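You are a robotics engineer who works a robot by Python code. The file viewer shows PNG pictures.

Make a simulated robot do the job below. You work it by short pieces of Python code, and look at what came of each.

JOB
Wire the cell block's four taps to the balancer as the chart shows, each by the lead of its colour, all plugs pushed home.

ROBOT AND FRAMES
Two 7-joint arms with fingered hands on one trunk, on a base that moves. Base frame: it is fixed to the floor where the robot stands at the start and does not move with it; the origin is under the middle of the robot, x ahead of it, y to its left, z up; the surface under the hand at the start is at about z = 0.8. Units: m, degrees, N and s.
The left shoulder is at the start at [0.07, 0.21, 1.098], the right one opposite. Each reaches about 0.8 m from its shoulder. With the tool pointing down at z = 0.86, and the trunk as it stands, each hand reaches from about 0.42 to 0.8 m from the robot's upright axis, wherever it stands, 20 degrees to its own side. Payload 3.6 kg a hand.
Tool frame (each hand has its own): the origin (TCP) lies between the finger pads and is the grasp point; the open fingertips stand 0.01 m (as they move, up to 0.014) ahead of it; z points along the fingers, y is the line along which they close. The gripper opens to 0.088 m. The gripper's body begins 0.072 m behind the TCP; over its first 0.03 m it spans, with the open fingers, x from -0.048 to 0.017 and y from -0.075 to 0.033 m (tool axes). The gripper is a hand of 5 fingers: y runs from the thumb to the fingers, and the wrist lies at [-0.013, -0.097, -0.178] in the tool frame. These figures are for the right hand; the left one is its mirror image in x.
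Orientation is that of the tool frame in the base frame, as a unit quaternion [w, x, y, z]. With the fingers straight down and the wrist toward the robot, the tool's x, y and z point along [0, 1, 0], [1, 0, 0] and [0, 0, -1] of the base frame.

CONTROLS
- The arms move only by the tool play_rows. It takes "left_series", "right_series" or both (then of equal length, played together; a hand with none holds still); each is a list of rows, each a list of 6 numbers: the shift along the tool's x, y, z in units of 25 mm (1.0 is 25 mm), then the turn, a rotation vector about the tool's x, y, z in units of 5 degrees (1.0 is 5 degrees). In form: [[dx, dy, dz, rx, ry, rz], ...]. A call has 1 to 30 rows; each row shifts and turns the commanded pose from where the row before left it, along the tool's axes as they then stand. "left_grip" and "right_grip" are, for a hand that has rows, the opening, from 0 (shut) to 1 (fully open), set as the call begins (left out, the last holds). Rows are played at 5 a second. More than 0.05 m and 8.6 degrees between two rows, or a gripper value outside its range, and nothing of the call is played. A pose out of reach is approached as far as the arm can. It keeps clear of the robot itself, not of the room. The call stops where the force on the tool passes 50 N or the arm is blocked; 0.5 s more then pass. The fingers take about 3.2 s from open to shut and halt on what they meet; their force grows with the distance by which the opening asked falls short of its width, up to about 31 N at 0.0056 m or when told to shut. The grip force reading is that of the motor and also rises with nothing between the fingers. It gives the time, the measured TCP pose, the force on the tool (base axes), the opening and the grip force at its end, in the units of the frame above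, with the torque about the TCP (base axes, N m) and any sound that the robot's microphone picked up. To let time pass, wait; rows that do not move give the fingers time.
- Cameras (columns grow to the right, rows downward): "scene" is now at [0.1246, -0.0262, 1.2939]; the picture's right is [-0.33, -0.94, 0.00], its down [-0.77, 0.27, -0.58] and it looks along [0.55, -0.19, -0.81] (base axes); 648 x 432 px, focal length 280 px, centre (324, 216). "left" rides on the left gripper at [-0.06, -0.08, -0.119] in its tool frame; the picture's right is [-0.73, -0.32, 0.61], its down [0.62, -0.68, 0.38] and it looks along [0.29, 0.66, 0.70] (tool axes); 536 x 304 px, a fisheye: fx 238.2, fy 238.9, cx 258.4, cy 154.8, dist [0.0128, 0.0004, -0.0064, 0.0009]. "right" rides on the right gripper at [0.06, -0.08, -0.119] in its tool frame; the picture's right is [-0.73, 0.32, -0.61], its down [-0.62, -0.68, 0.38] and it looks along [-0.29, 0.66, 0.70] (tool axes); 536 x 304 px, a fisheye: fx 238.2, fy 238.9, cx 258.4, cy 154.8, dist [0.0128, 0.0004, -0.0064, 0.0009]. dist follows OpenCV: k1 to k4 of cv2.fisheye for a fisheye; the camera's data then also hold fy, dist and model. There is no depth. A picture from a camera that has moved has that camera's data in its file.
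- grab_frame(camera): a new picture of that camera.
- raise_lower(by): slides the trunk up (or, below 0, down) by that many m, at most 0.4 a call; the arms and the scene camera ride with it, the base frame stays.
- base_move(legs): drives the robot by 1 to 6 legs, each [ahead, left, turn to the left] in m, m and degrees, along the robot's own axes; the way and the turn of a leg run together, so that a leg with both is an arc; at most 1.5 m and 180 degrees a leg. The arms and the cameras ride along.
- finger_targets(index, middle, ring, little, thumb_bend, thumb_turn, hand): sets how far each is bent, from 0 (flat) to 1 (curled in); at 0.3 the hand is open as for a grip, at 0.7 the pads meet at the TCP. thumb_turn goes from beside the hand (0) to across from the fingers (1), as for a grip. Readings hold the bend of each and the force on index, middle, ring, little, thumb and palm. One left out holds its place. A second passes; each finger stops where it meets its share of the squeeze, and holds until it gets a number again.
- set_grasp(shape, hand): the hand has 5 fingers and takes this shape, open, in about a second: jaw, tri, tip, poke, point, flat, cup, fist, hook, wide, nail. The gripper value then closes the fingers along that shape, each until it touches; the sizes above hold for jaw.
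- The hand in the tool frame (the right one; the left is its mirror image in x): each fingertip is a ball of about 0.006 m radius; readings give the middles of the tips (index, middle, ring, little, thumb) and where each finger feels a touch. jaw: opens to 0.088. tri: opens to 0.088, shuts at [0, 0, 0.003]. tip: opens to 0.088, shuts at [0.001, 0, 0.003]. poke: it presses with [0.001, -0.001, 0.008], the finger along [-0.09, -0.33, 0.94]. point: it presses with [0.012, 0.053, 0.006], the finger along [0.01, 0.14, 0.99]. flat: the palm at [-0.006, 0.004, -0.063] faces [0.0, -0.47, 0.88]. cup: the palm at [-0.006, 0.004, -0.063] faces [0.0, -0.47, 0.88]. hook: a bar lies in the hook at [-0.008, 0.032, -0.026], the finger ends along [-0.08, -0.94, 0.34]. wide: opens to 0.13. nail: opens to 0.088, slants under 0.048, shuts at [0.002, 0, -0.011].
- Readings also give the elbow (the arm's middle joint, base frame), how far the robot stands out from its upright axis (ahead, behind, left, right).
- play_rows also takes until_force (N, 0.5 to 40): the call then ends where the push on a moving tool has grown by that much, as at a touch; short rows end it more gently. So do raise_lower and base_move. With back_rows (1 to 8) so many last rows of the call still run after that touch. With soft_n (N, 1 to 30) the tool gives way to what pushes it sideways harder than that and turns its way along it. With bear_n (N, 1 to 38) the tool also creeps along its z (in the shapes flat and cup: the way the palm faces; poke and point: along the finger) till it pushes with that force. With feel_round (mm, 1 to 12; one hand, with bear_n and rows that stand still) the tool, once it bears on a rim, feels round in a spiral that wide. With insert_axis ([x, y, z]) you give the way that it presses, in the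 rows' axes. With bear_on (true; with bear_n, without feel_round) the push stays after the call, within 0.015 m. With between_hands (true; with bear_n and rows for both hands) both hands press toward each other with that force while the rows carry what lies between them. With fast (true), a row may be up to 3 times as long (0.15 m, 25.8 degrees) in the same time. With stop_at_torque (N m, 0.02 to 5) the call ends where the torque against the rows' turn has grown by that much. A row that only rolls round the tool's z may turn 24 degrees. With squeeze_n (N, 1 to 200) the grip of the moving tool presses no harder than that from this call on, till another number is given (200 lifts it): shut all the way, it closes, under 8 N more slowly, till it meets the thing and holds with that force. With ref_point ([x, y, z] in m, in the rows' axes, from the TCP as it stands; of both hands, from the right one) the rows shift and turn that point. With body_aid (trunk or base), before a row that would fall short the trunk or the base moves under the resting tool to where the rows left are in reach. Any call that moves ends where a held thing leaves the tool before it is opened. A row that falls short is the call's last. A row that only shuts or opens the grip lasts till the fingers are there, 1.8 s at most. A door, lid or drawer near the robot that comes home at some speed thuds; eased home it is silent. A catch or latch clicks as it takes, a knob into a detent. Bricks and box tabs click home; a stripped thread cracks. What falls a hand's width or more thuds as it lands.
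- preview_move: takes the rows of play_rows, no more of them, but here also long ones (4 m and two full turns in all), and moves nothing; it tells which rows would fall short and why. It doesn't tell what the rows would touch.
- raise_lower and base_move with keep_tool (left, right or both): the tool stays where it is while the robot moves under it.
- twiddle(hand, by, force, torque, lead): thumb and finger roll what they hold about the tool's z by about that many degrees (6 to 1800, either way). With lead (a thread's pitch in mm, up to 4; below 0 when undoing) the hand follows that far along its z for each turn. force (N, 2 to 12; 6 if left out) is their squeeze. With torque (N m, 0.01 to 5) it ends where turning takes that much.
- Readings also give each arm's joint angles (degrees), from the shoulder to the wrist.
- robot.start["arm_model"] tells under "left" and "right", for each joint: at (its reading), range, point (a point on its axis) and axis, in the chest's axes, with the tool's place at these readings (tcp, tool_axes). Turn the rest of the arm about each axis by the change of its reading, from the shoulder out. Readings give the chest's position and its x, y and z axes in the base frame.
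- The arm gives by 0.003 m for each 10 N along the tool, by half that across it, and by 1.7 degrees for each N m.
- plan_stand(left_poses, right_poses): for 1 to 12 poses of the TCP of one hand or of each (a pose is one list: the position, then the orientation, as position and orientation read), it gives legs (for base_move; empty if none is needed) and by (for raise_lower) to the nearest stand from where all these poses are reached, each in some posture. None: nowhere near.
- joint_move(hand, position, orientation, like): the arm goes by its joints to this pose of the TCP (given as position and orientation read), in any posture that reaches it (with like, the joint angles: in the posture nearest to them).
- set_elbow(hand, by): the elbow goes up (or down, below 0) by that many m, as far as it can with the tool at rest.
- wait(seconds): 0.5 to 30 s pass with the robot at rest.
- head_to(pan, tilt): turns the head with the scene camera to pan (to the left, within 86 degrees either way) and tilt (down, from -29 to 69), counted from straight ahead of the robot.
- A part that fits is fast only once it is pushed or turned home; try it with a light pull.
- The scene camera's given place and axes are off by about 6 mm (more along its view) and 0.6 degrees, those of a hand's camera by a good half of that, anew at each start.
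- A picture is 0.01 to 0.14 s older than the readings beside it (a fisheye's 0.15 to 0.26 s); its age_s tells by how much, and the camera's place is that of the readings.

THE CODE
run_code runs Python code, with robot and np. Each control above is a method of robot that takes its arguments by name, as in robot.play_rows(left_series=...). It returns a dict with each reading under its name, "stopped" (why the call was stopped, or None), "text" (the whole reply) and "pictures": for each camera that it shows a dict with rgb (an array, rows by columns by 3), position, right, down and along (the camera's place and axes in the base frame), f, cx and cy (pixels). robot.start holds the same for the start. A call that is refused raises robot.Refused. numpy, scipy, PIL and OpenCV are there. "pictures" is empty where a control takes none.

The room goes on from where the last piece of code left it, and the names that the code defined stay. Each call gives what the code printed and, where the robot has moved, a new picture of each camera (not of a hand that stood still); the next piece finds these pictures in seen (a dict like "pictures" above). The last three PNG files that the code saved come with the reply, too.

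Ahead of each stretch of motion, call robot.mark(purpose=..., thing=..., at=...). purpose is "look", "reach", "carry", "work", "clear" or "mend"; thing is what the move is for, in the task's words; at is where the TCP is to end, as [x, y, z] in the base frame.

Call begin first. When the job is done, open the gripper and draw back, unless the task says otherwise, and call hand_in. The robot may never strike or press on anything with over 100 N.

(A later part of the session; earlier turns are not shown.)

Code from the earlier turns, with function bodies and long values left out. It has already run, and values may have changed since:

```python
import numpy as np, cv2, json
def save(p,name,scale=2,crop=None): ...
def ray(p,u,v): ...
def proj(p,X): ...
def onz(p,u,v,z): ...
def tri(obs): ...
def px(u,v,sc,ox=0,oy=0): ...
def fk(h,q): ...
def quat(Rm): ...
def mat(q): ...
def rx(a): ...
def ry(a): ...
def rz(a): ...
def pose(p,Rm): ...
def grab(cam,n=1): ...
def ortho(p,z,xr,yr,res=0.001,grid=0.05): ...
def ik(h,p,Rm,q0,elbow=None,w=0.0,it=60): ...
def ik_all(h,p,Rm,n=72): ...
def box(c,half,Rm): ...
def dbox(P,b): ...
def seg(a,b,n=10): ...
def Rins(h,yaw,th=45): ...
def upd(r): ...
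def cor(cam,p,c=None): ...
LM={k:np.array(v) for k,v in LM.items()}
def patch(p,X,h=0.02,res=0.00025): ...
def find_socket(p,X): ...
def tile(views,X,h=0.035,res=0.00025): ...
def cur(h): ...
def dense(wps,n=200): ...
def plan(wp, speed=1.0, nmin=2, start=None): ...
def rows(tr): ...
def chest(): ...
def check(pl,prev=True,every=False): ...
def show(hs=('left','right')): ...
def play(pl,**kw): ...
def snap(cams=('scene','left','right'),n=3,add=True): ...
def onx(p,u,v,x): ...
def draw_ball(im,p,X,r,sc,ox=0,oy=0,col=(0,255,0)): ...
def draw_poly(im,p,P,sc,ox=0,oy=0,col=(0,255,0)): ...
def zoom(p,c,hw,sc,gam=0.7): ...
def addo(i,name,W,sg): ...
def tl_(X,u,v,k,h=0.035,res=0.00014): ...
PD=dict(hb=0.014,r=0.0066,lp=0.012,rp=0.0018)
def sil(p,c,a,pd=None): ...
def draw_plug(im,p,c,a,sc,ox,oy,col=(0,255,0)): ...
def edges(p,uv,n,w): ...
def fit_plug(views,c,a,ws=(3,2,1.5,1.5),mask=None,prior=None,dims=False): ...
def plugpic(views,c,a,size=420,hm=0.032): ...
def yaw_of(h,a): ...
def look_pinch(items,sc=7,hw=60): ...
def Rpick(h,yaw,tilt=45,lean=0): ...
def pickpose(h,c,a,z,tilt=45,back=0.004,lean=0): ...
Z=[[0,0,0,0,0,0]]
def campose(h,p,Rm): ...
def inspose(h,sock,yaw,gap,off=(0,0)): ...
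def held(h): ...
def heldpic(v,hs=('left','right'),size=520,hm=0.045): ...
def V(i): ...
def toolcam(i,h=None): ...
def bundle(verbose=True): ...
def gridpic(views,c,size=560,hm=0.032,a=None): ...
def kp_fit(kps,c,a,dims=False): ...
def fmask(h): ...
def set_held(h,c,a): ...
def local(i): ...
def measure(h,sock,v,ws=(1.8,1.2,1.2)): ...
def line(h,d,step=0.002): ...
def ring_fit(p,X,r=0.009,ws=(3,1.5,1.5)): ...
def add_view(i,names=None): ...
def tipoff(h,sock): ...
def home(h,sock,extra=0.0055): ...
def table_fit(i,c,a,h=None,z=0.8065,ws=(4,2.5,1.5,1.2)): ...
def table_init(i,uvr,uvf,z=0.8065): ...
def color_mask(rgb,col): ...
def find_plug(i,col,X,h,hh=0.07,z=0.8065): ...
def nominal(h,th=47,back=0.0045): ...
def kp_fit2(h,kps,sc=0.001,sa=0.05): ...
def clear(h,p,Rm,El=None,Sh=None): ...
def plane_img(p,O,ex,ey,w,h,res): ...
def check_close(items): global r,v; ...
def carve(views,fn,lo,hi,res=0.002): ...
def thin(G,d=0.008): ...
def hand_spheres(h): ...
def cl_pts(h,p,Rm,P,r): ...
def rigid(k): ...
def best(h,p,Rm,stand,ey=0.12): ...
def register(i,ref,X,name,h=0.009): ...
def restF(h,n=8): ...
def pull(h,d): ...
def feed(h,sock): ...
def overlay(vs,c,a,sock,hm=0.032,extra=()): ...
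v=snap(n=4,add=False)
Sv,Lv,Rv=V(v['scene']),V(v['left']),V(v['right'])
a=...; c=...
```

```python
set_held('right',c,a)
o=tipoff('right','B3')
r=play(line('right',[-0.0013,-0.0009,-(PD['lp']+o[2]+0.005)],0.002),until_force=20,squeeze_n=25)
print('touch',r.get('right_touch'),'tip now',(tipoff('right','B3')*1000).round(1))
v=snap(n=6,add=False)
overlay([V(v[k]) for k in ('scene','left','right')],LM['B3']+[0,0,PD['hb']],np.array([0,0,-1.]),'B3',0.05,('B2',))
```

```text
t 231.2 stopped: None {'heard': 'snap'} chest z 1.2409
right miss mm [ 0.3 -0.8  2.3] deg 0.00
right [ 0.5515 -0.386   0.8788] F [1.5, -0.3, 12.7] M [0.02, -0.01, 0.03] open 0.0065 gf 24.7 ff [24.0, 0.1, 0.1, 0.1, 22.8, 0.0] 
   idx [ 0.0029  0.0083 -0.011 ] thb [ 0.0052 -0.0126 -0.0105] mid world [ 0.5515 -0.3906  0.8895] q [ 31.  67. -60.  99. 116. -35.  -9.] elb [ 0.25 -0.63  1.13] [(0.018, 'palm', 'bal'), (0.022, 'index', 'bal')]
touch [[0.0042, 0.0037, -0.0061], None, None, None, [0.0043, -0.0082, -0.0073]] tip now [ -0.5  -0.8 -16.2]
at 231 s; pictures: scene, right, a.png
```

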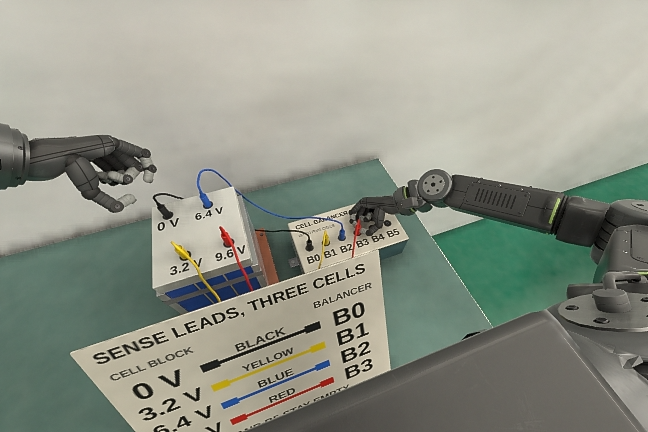

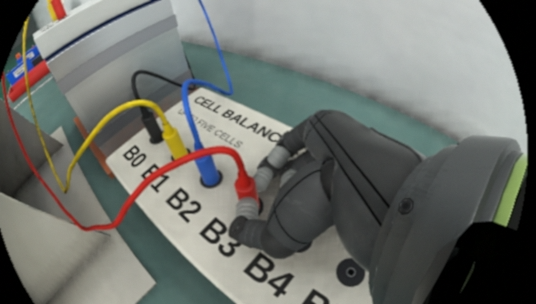

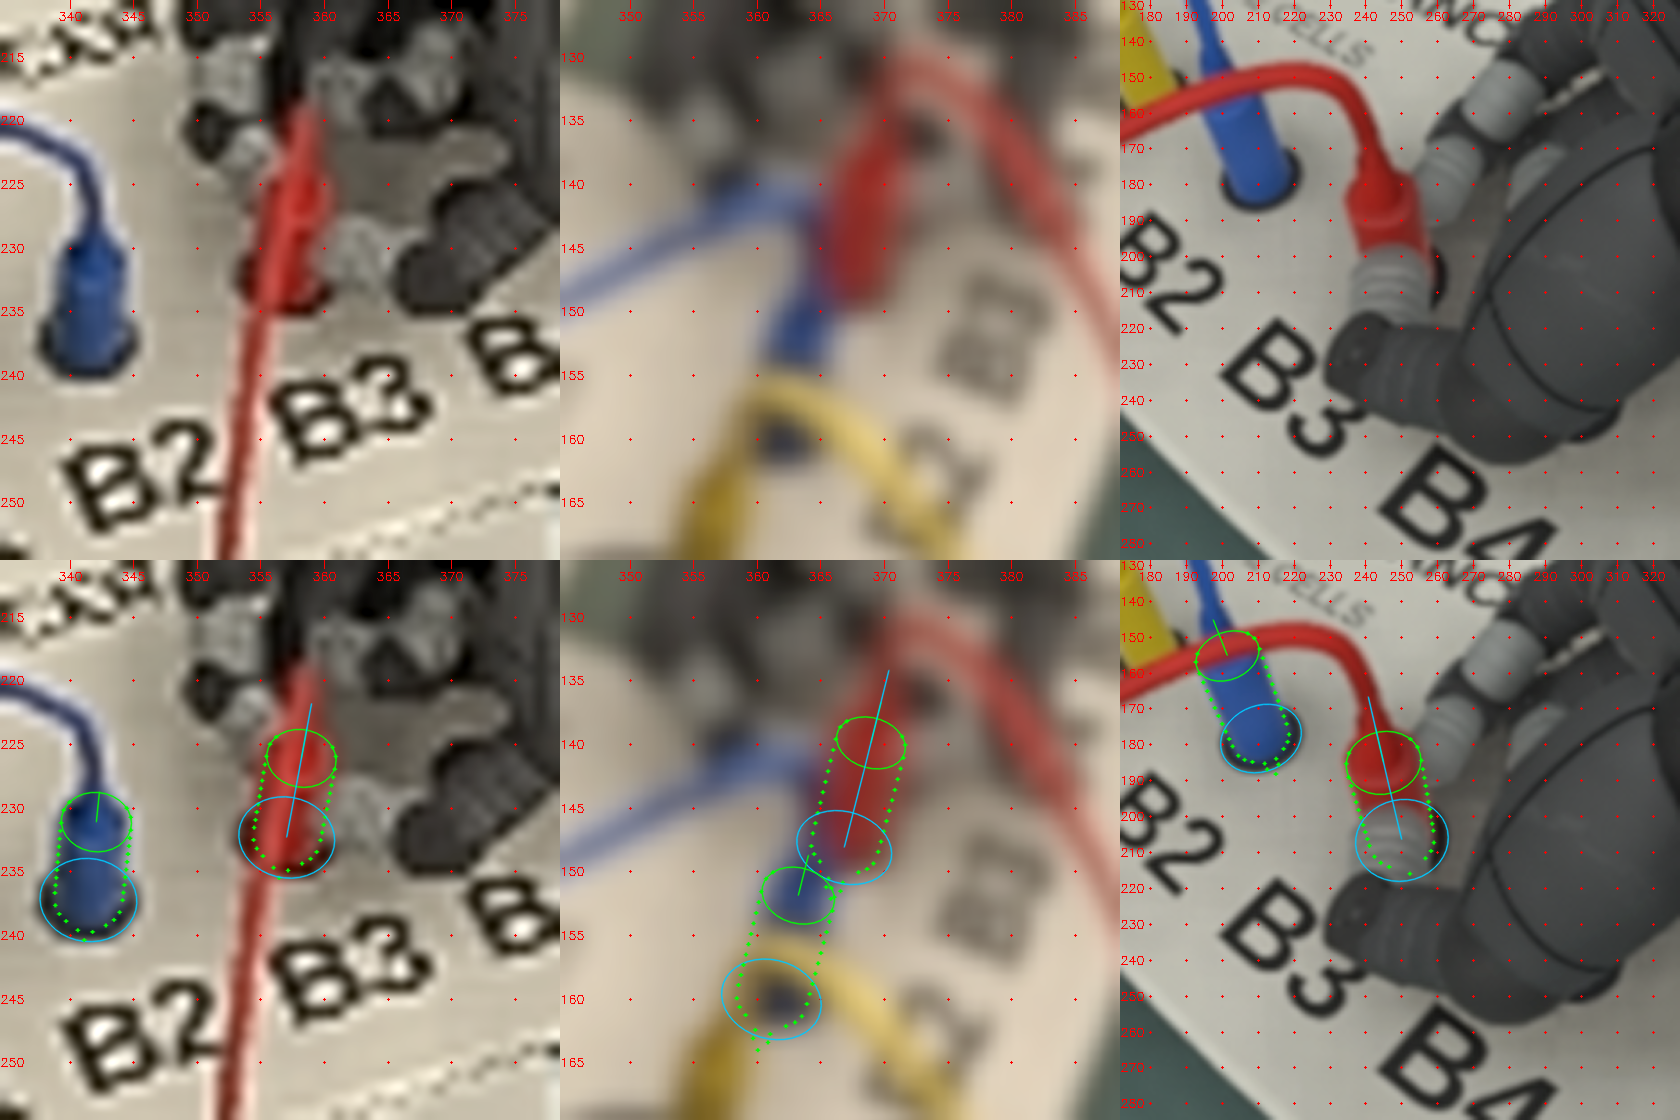

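```python
robot.mark(purpose='work',thing='red plug in B3 (light pull)',at=(cur('right')[0]+[0,0,0.005]).tolist())
print(pull('right',0.007))
v=snap(n=6,add=False)
overlay([V(v[k]) for k in ('scene','left','right')],LM['B3']+[0,0,PD['hb']],np.array([0,0,-1.]),'B3',0.05,('B2',))
```

```text
t 232.4 stopped: None {'left_mean force': [-0.15, 0.0, 0.07], 'right_mean force': [1.3, -1.94, -0.54]} chest z 1.2422
right miss mm [-2.1 -0.3 -4. ] deg 0.00
right [ 0.5494 -0.3863  0.8818] F [0.8, -1.7, -0.9] M [0.03, -0.01, -0.02] open 0.0045 gf 24.7 ff [21.8, 0.0, 0.0, 0.0, 19.6, 0.1] 
   idx [ 0.0022  0.0079 -0.0098] thb [ 0.0032 -0.0119 -0.0107] mid world [ 0.5496 -0.3915  0.8912] q [ 31.  67. -60. 100. 116. -35.  -8.] elb [ 0.25 -0.63  1.13] [(0.021, 'palm', 'bal'), (0.025, 'index', 'bal')]
rose mm 3.0
(-0.66, np.float64(0.0030000000000000027))
at 232 s; pictures: scene, a.png
```

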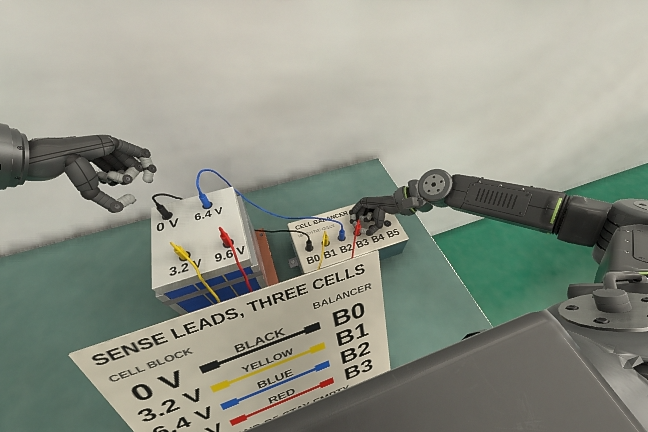

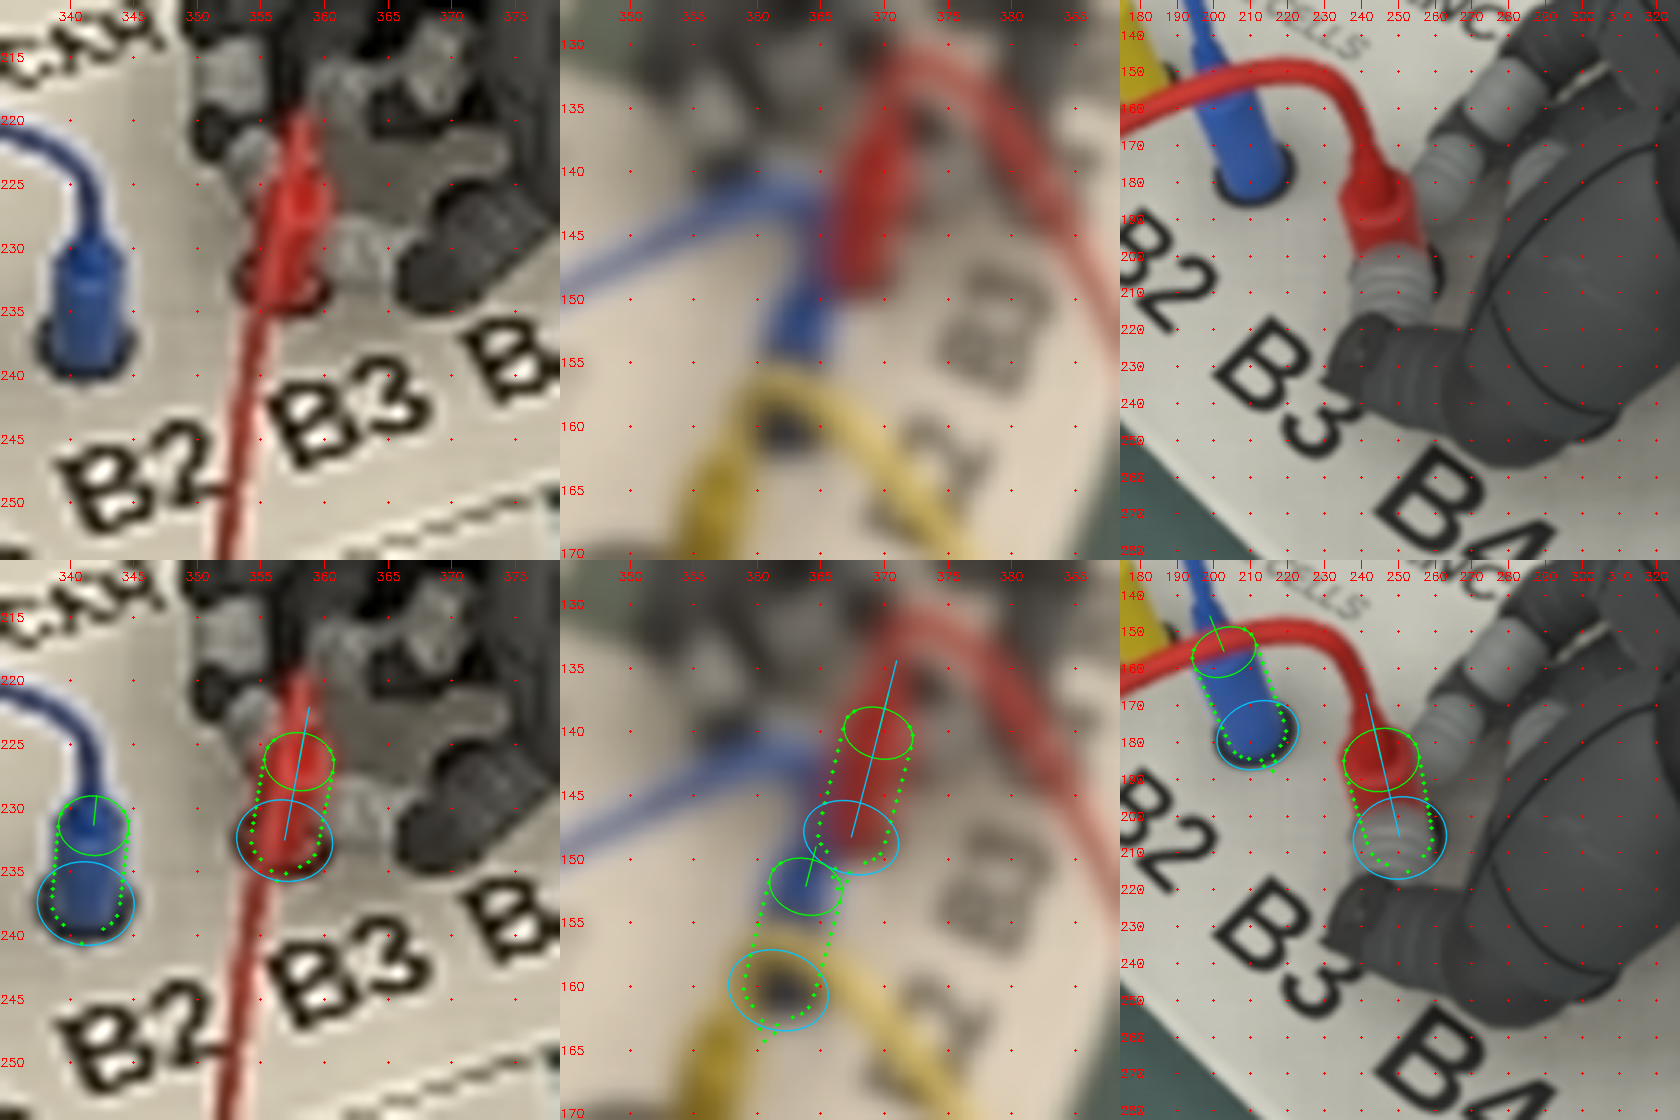

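```python
print(pull('right',0.0015))
v=snap(n=6,add=False)
overlay([V(v[k]) for k in ('scene','left','right')],LM['B3']+[0,0,PD['hb']],np.array([0,0,-1.]),'B3',0.05,('B2',))
p1,Rr_=cur('right')
wp={'right':[(p1+rz(16)@np.array([0,-1,0])*0.025+[0,0,0.018],Rr_),(np.array([0.575,-0.53,1.0]),Rr_)]}
check(plan(wp,speed=0.5),prev=True)
```

```text
t 233.3 stopped: None {'left_mean force': [-0.18, 0.21, -0.22], 'right_mean force': [1.94, -1.98, -2.83]} chest z 1.2423
right miss mm [-0.3  0.  -1. ] deg 0.00
right [ 0.5491 -0.3863  0.8823] F [2.8, -1.8, -3.5] M [0.01, -0.01, -0.03] open 0.0039 gf 25.3 ff [22.0, 0.0, 0.1, 0.0, 18.5, 0.1] 
   idx [ 0.0022  0.0079 -0.0098] thb [ 0.0021 -0.0121 -0.0108] mid world [ 0.5493 -0.392   0.8914] q [ 31.  67. -60. 100. 116. -35.  -8.] elb [ 0.25 -0.63  1.13] [(0.022, 'palm', 'bal'), (0.025, 'index', 'bal')]
rose mm 0.5
(-3.0533333333333332, np.float64(0.0004999999999999449))
right 15 rows; end q [ 41.  75. -50.  83. 130. -63. -17.] elbow [ 0.24 -0.65  1.18] err 0.0000 [((0.022, 0), ('palm', 'bal')), ((0.025, 0), ('index', 'bal')), ((0.049, 0), ('wrist', 'bal')), ((0.094, 0), ('palm', 'table'))]
every row is in reach
at 233 s; pictures: scene, a.png
```

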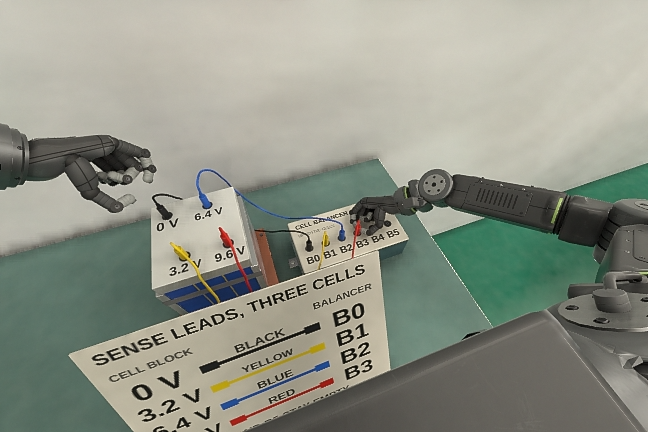

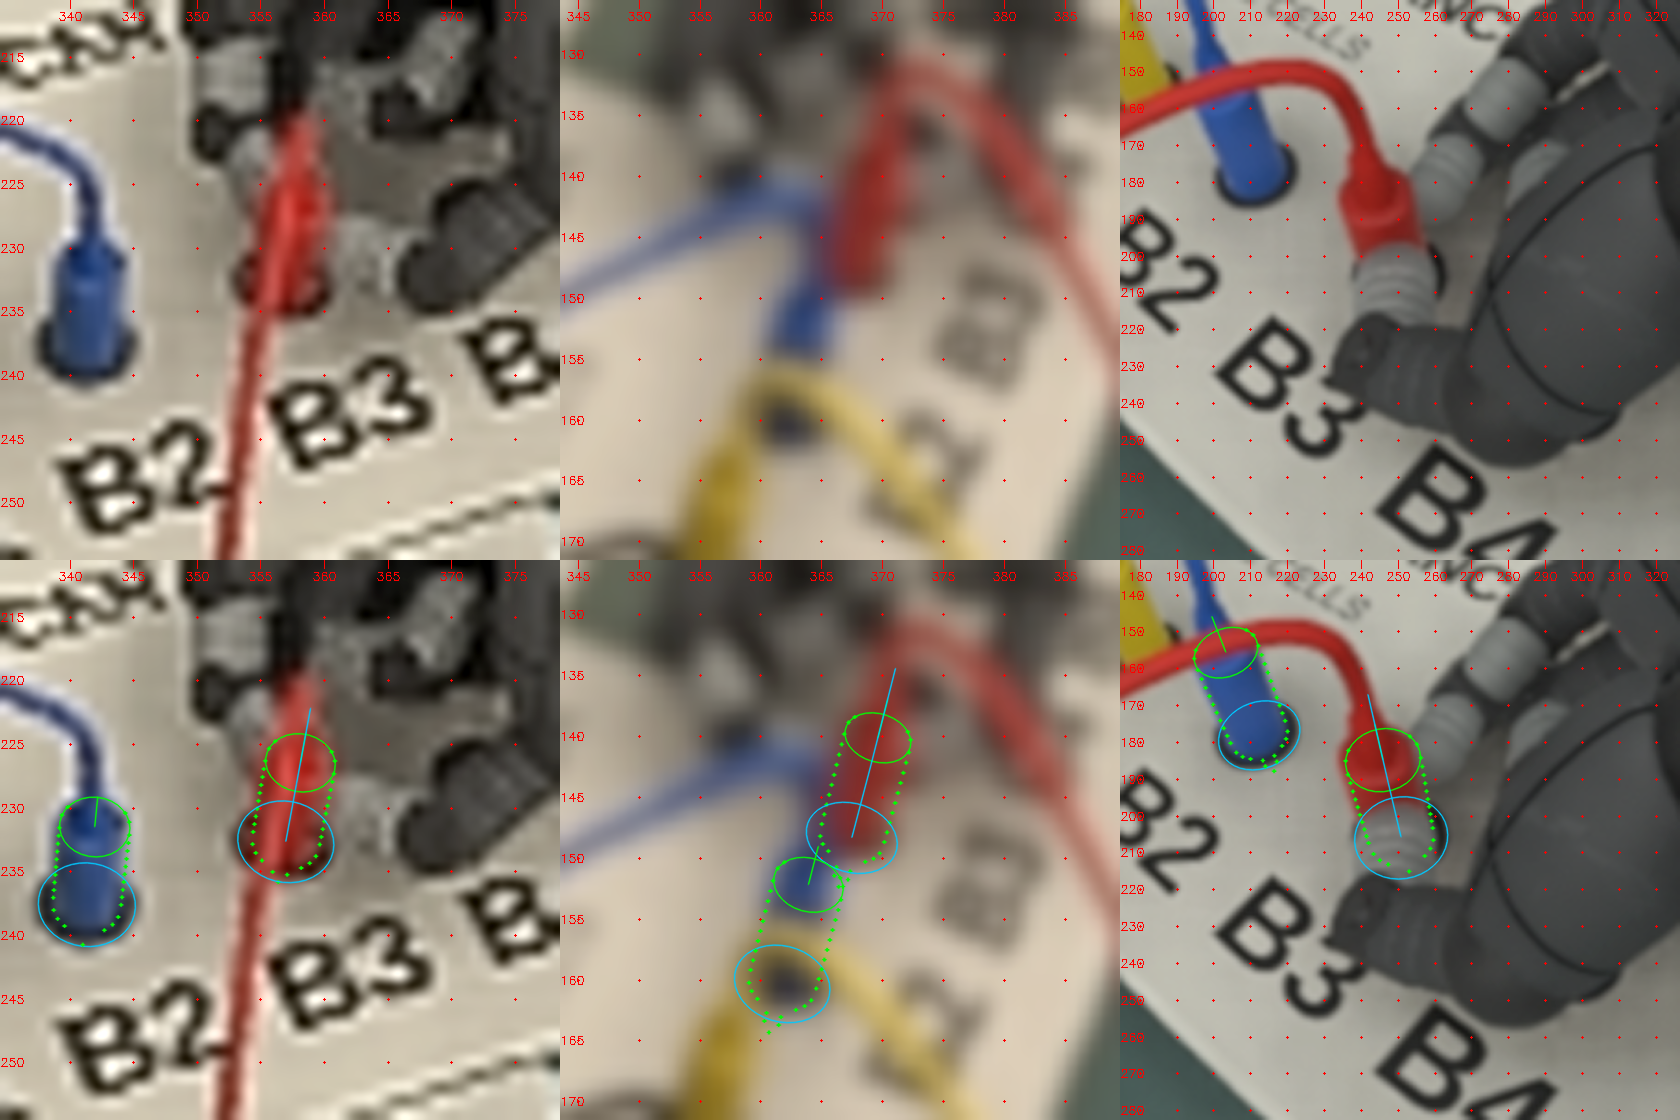

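```python
robot.mark(purpose='clear',thing='red plug in B3',at=[0.57,-0.52,1.0])
r=upd(robot.play_rows(right_series=Z,right_grip=0.024/0.088)); show(['right'])
if r['right_opening']>0.019:
    p1,Rr_=cur('right'); pL,RL=cur('left')
    wp={'right':[(p1+rz(16)@np.array([0,-1,0])*0.03+[0,0,0.016],Rr_),(np.array([0.57,-0.52,1.0]),Rr_)],
        'left':[(pL+[0,0.025,0.008],RL),(pL+[0,0.13,0.04],RL)]}
    pl=plan(wp,speed=0.55); check(pl)
    r=play(pl,right_grip=1.0,left_grip=1.0)
v=snap(n=6,add=False)
save(V(v['right'])['rgb'],'b.png',3)
save(V(v['scene'])['rgb'][150:310,130:420],'a.png',5)
```

```text
right [ 0.55   -0.386   0.8812] F [0.5, 0.6, -0.3] M [0.02, -0.01, -0.01] open 0.0252 gf 0.1 ff [0.1, 0.1, 0.0, 0.1, 0.1, 0.0] 
   idx [ 0.0015  0.0178 -0.0101] thb [ 0.002  -0.0188 -0.0119] mid world [ 0.552  -0.392   0.8904] q [ 31.  67. -60. 100. 116. -35.  -8.] elb [ 0.25 -0.63  1.13] [(0.02, 'palm', 'bal'), (0.024, 'index', 'bal')]
right 13 rows; end q [ 40.  76. -50.  86. 130. -61. -16.] elbow [ 0.24 -0.65  1.18] err 0.0000 [((0.02, 0), ('palm', 'bal')), ((0.024, 0), ('index', 'bal')), ((0.048, 0), ('wrist', 'bal')), ((0.092, 0), ('palm', 'table'))]
left 13 rows; end q [ 95.  81. -77. 111. 125. -69.   6.] elbow [0.34 0.36 1.25] err 0.0000 [((0.17, 0), ('index', 'block')), ((0.174, 0), ('palm', 'block')), ((0.192, 0), ('wrist', 'chart')), ((0.193, 0), ('upper', 'chart'))]
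every row is in reach
t 239.1 stopped: None {} chest z 1.2427
right miss mm [ 0.  -1.5  2.2] deg 0.12
left miss mm [0.6 0.3 0. ] deg 0.00
right [ 0.57   -0.5215  1.0022] F [-0.6, -0.6, 0.5] M [-0.02, 0.0, 0.01] open 0.0795 gf 0.1 ff [0.1, 0.0, 0.0, 0.0, 0.0, 0.1] 
   idx [-0.0006  0.0459  0.0023] thb [ 0.0001 -0.0505  0.001 ] mid world [ 0.5674 -0.5212  1.001 ] q [ 39.  76. -48.  86. 130. -61. -15.] elb [ 0.24 -0.64  1.18] [(0.148, 'index', 'bal'), (0.163, 'palm', 'bal')]
left [0.5886 0.0805 1.1908] F [-0.5, -0.2, 0.3] M [-0.03, 0.02, 0.03] open 0.088 gf 0.0 ff [0.0, 0.2, 0.1, 0.0, 0.0, 0.0] 
   idx [0.0002 0.0492 0.0015] thb [-0.0004 -0.0505  0.0014] mid world [0.5876 0.0803 1.1896] q [ 92.  82. -74. 112. 125. -69.   6.] elb [0.33 0.36 1.25] [(0.216, 'index', 'block'), (0.216, 'upper', 'chart')]
at 245 s; pictures: scene, right, left, b.png, a.png
```

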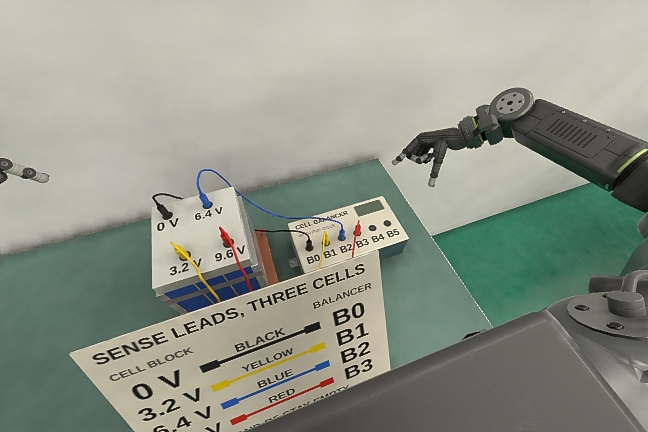

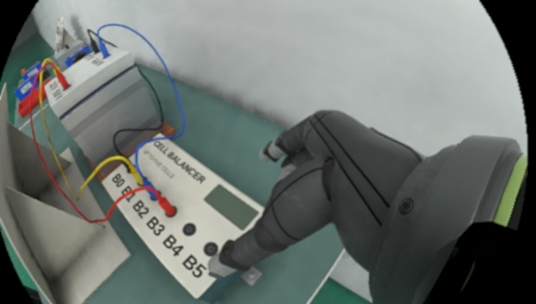

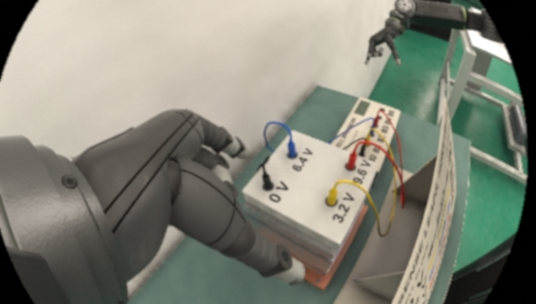

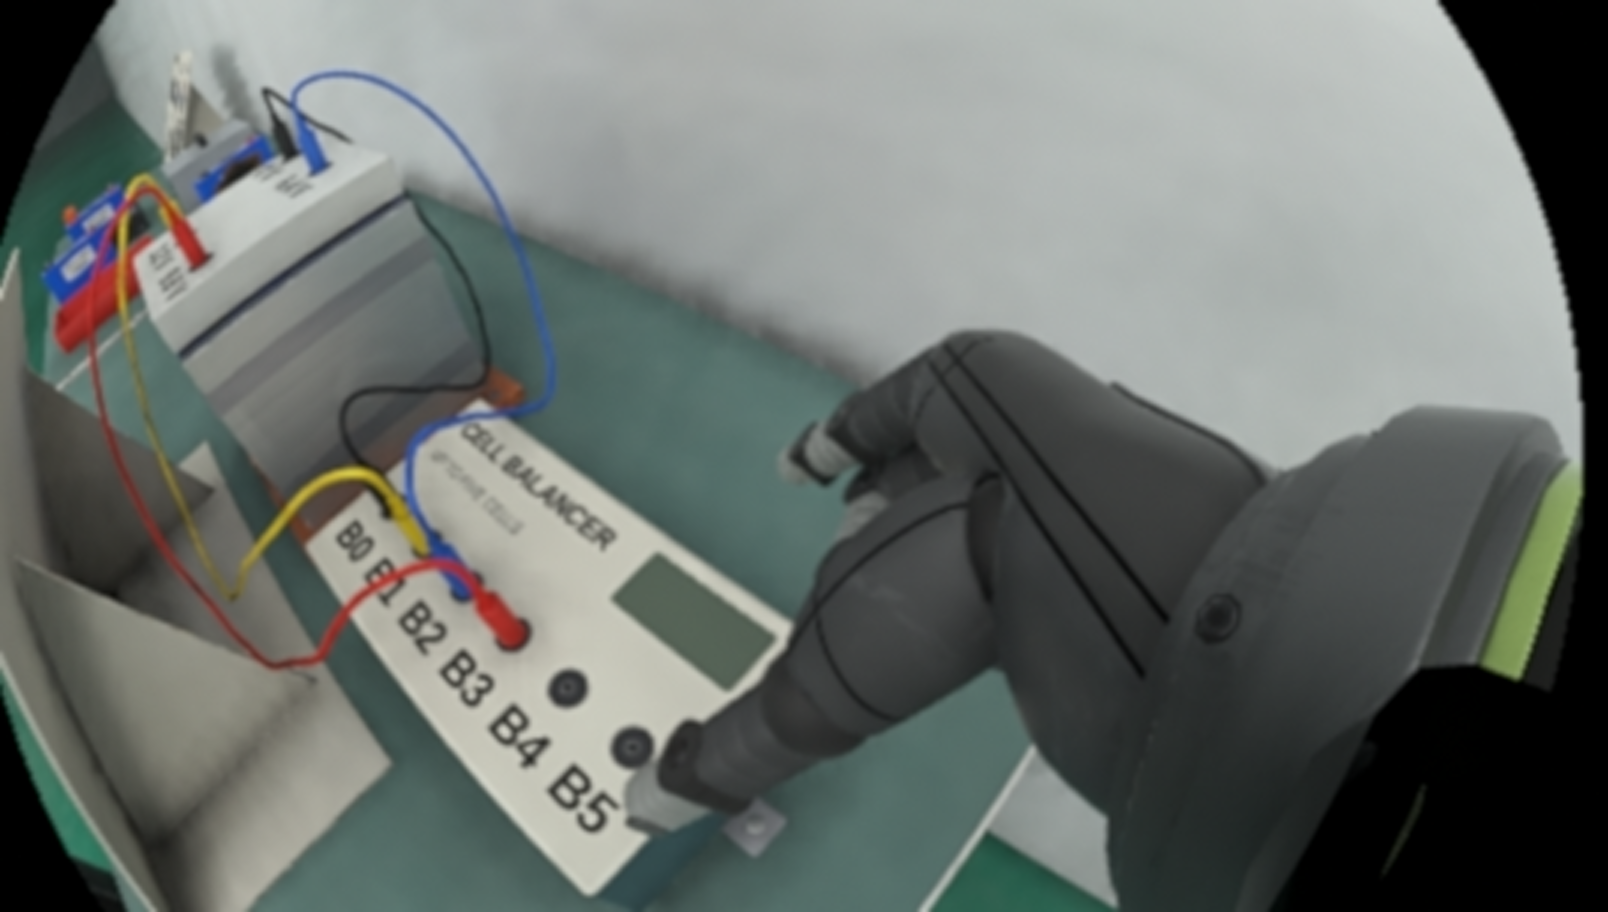

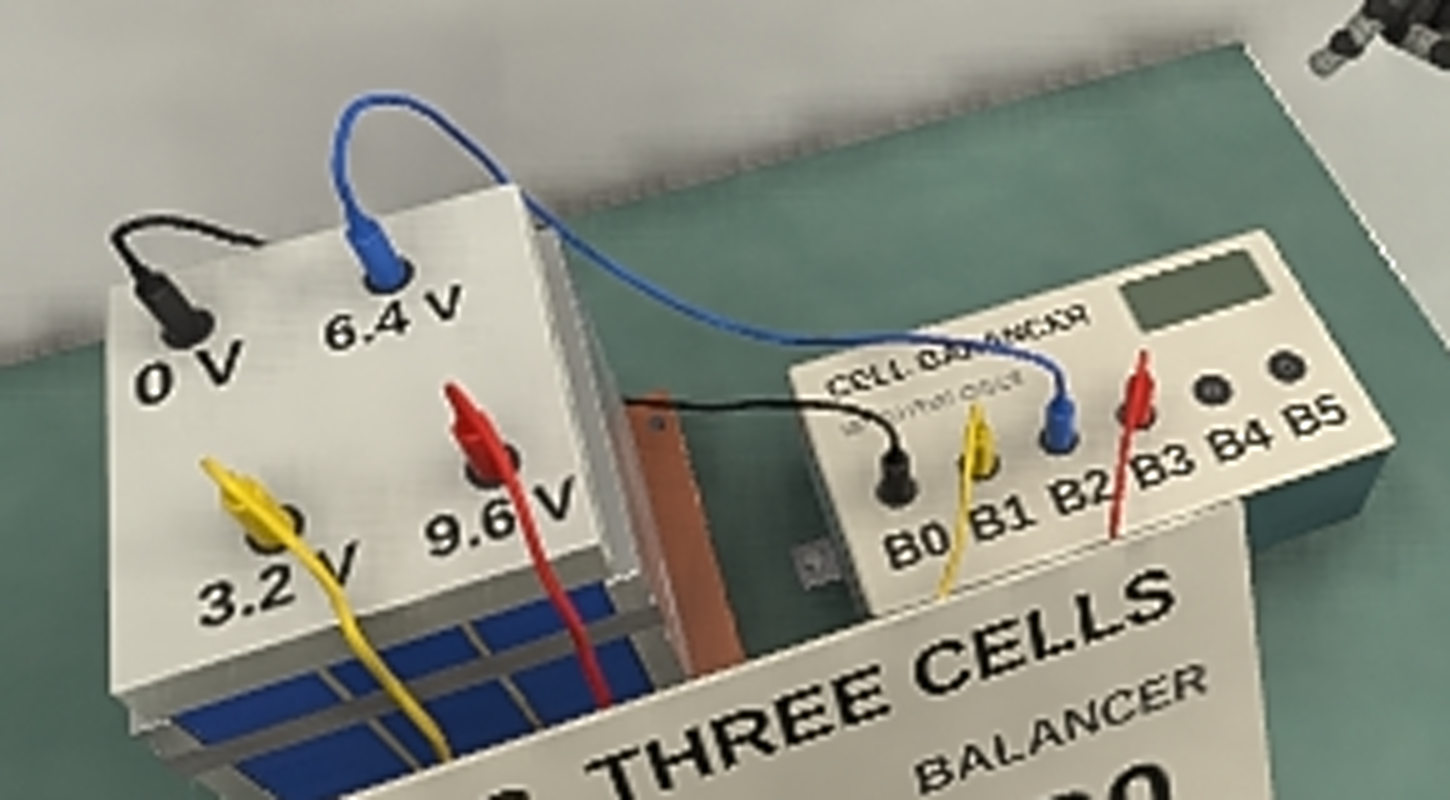

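```python
for k,i in v.items(): print(k,[n for n,_ in add_view(i,['B4','B5'])]); local(i)
vs=[V(v[k]) for k in ('scene','left','right')]
print(list(LM))
def sheet(names,fn):
    cols=[]
    for s in names:
        c=LM[s]+[0,0,PD['hb']]; gp=gridpic(vs,c,size=400,hm=0.03); col=[]
        for p,(im,ox,oy,sc) in zip(vs,gp):
            im=im.copy(); draw_plug(im,p,c,np.array([0,0,-1.]),sc,ox,oy); col.append(cv2.resize(im,(400,400)))
        cols.append(np.vstack(col))
    save(np.hstack(cols),fn,1)
sheet(['0V','3.2','6.4','9.6'],'a.png'); sheet(['B0','B1','B2','B3'],'b.png')
save(robot.start['pictures']['scene']['rgb'],'c.png',2)
```

```text
scene ['B4', 'B5']
left []
right ['B4', 'B5']
['0V', '3.2', '6.4', '9.6', 'B0', 'B1', 'B2', 'B3', 'B4', 'B5', 'yLc', 'kRc', 'V64', 'V96']
at 245 s; pictures: a.png, b.png, c.png
```

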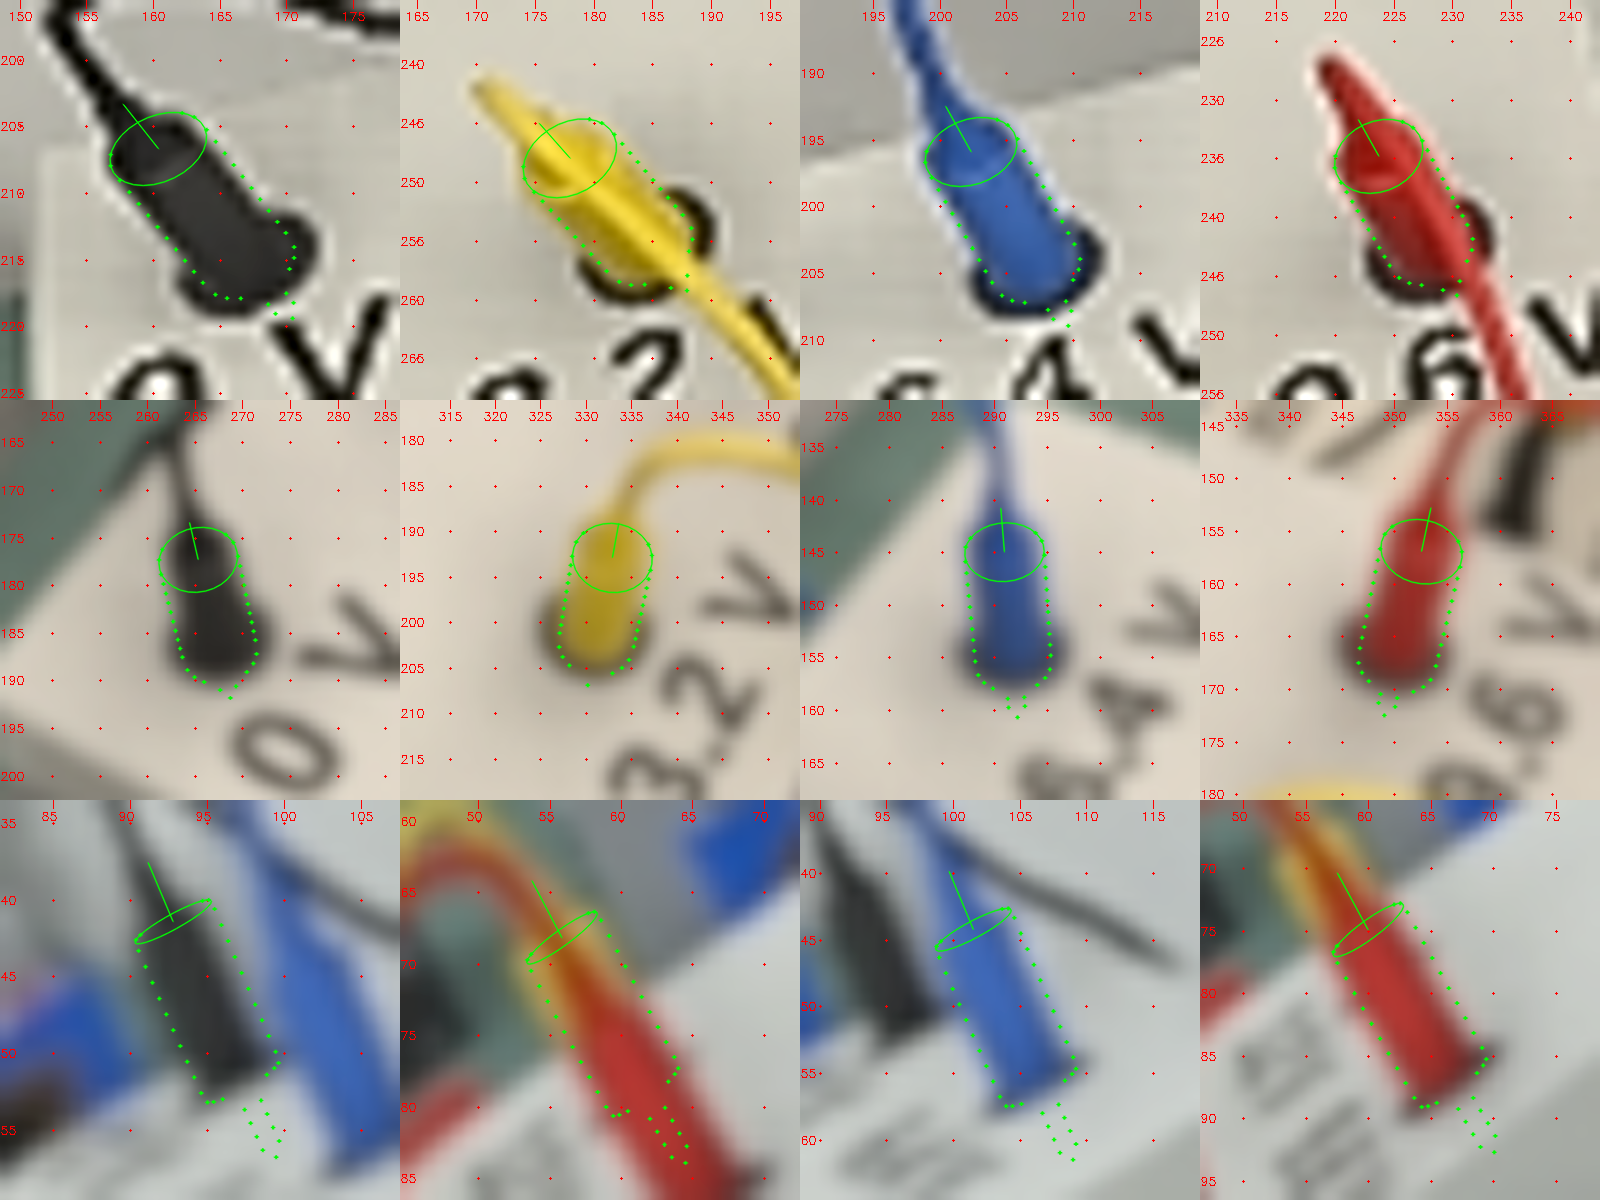

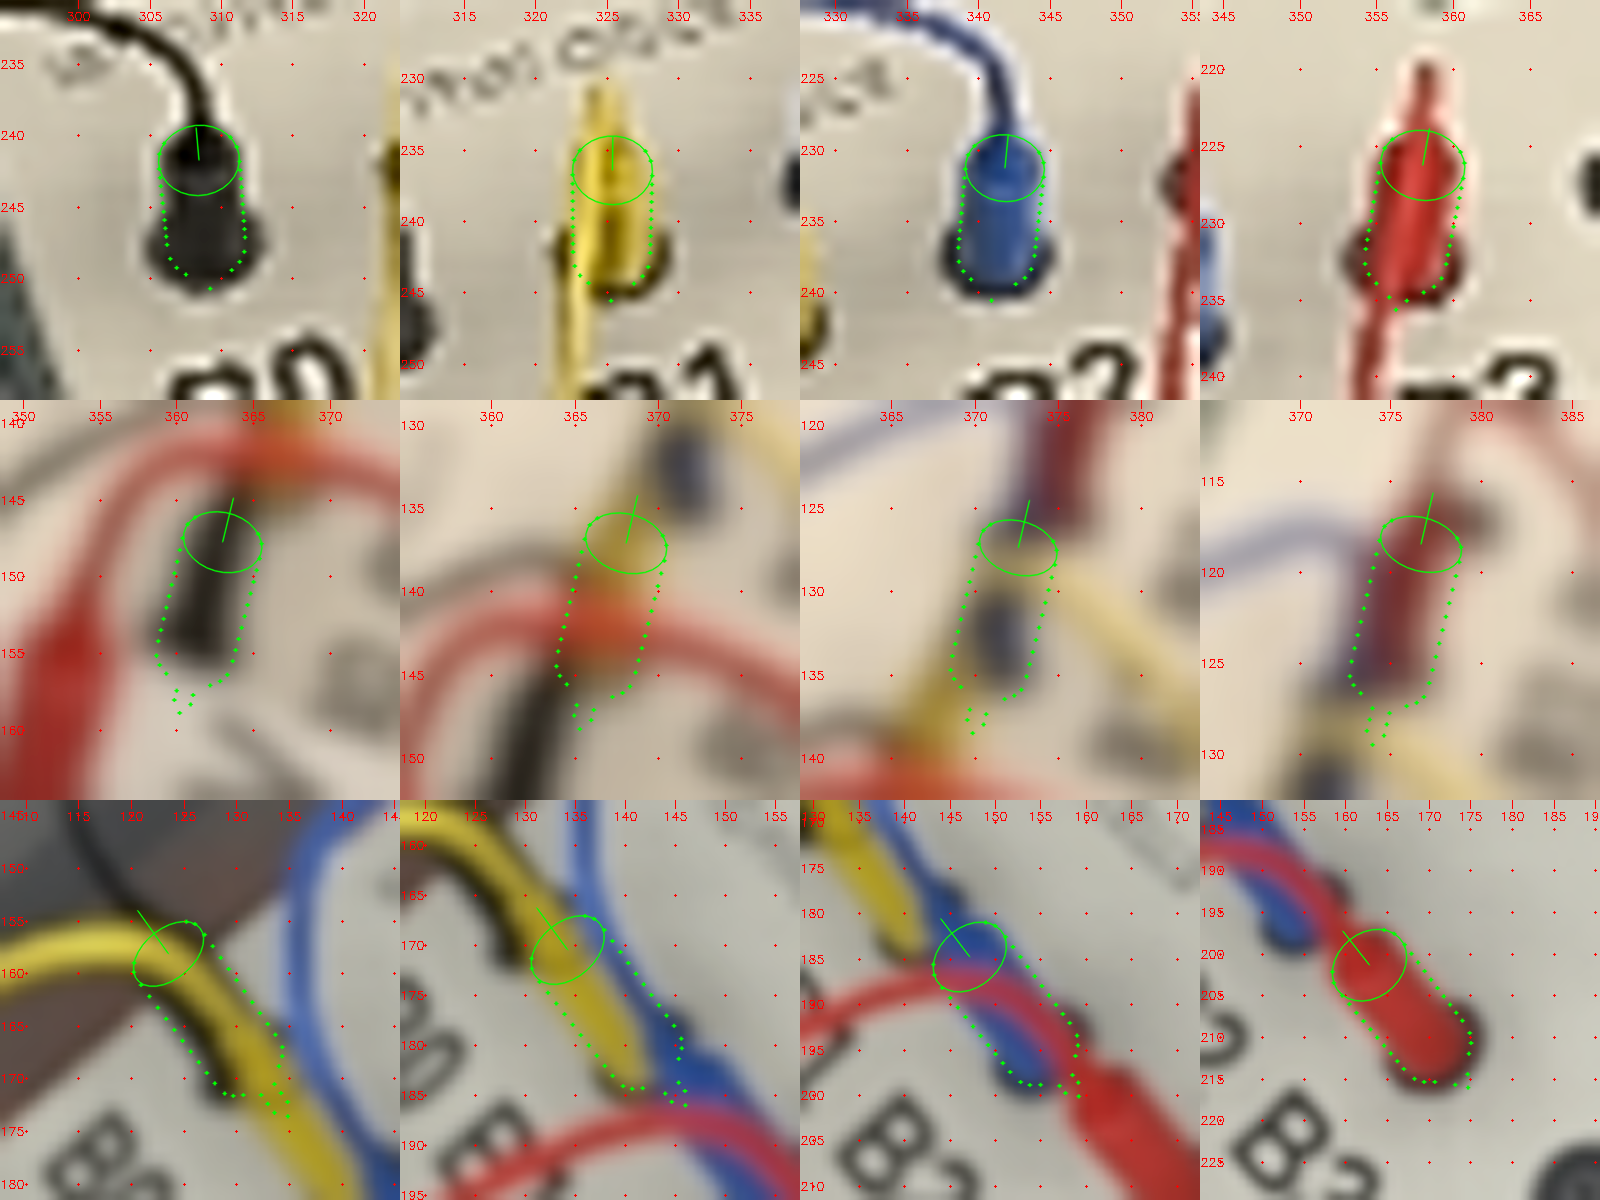

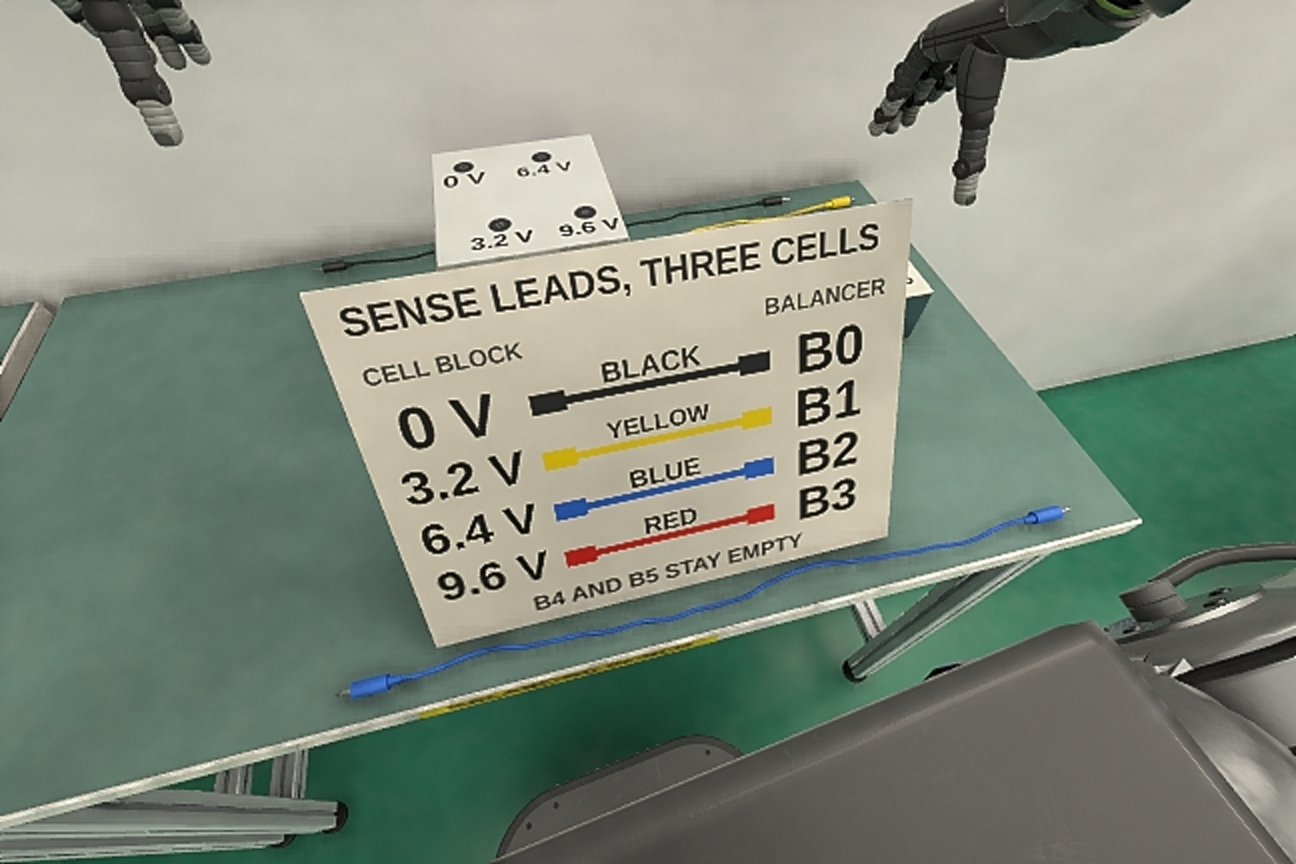

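Request:
hand_in()

```text
Handed in.
```

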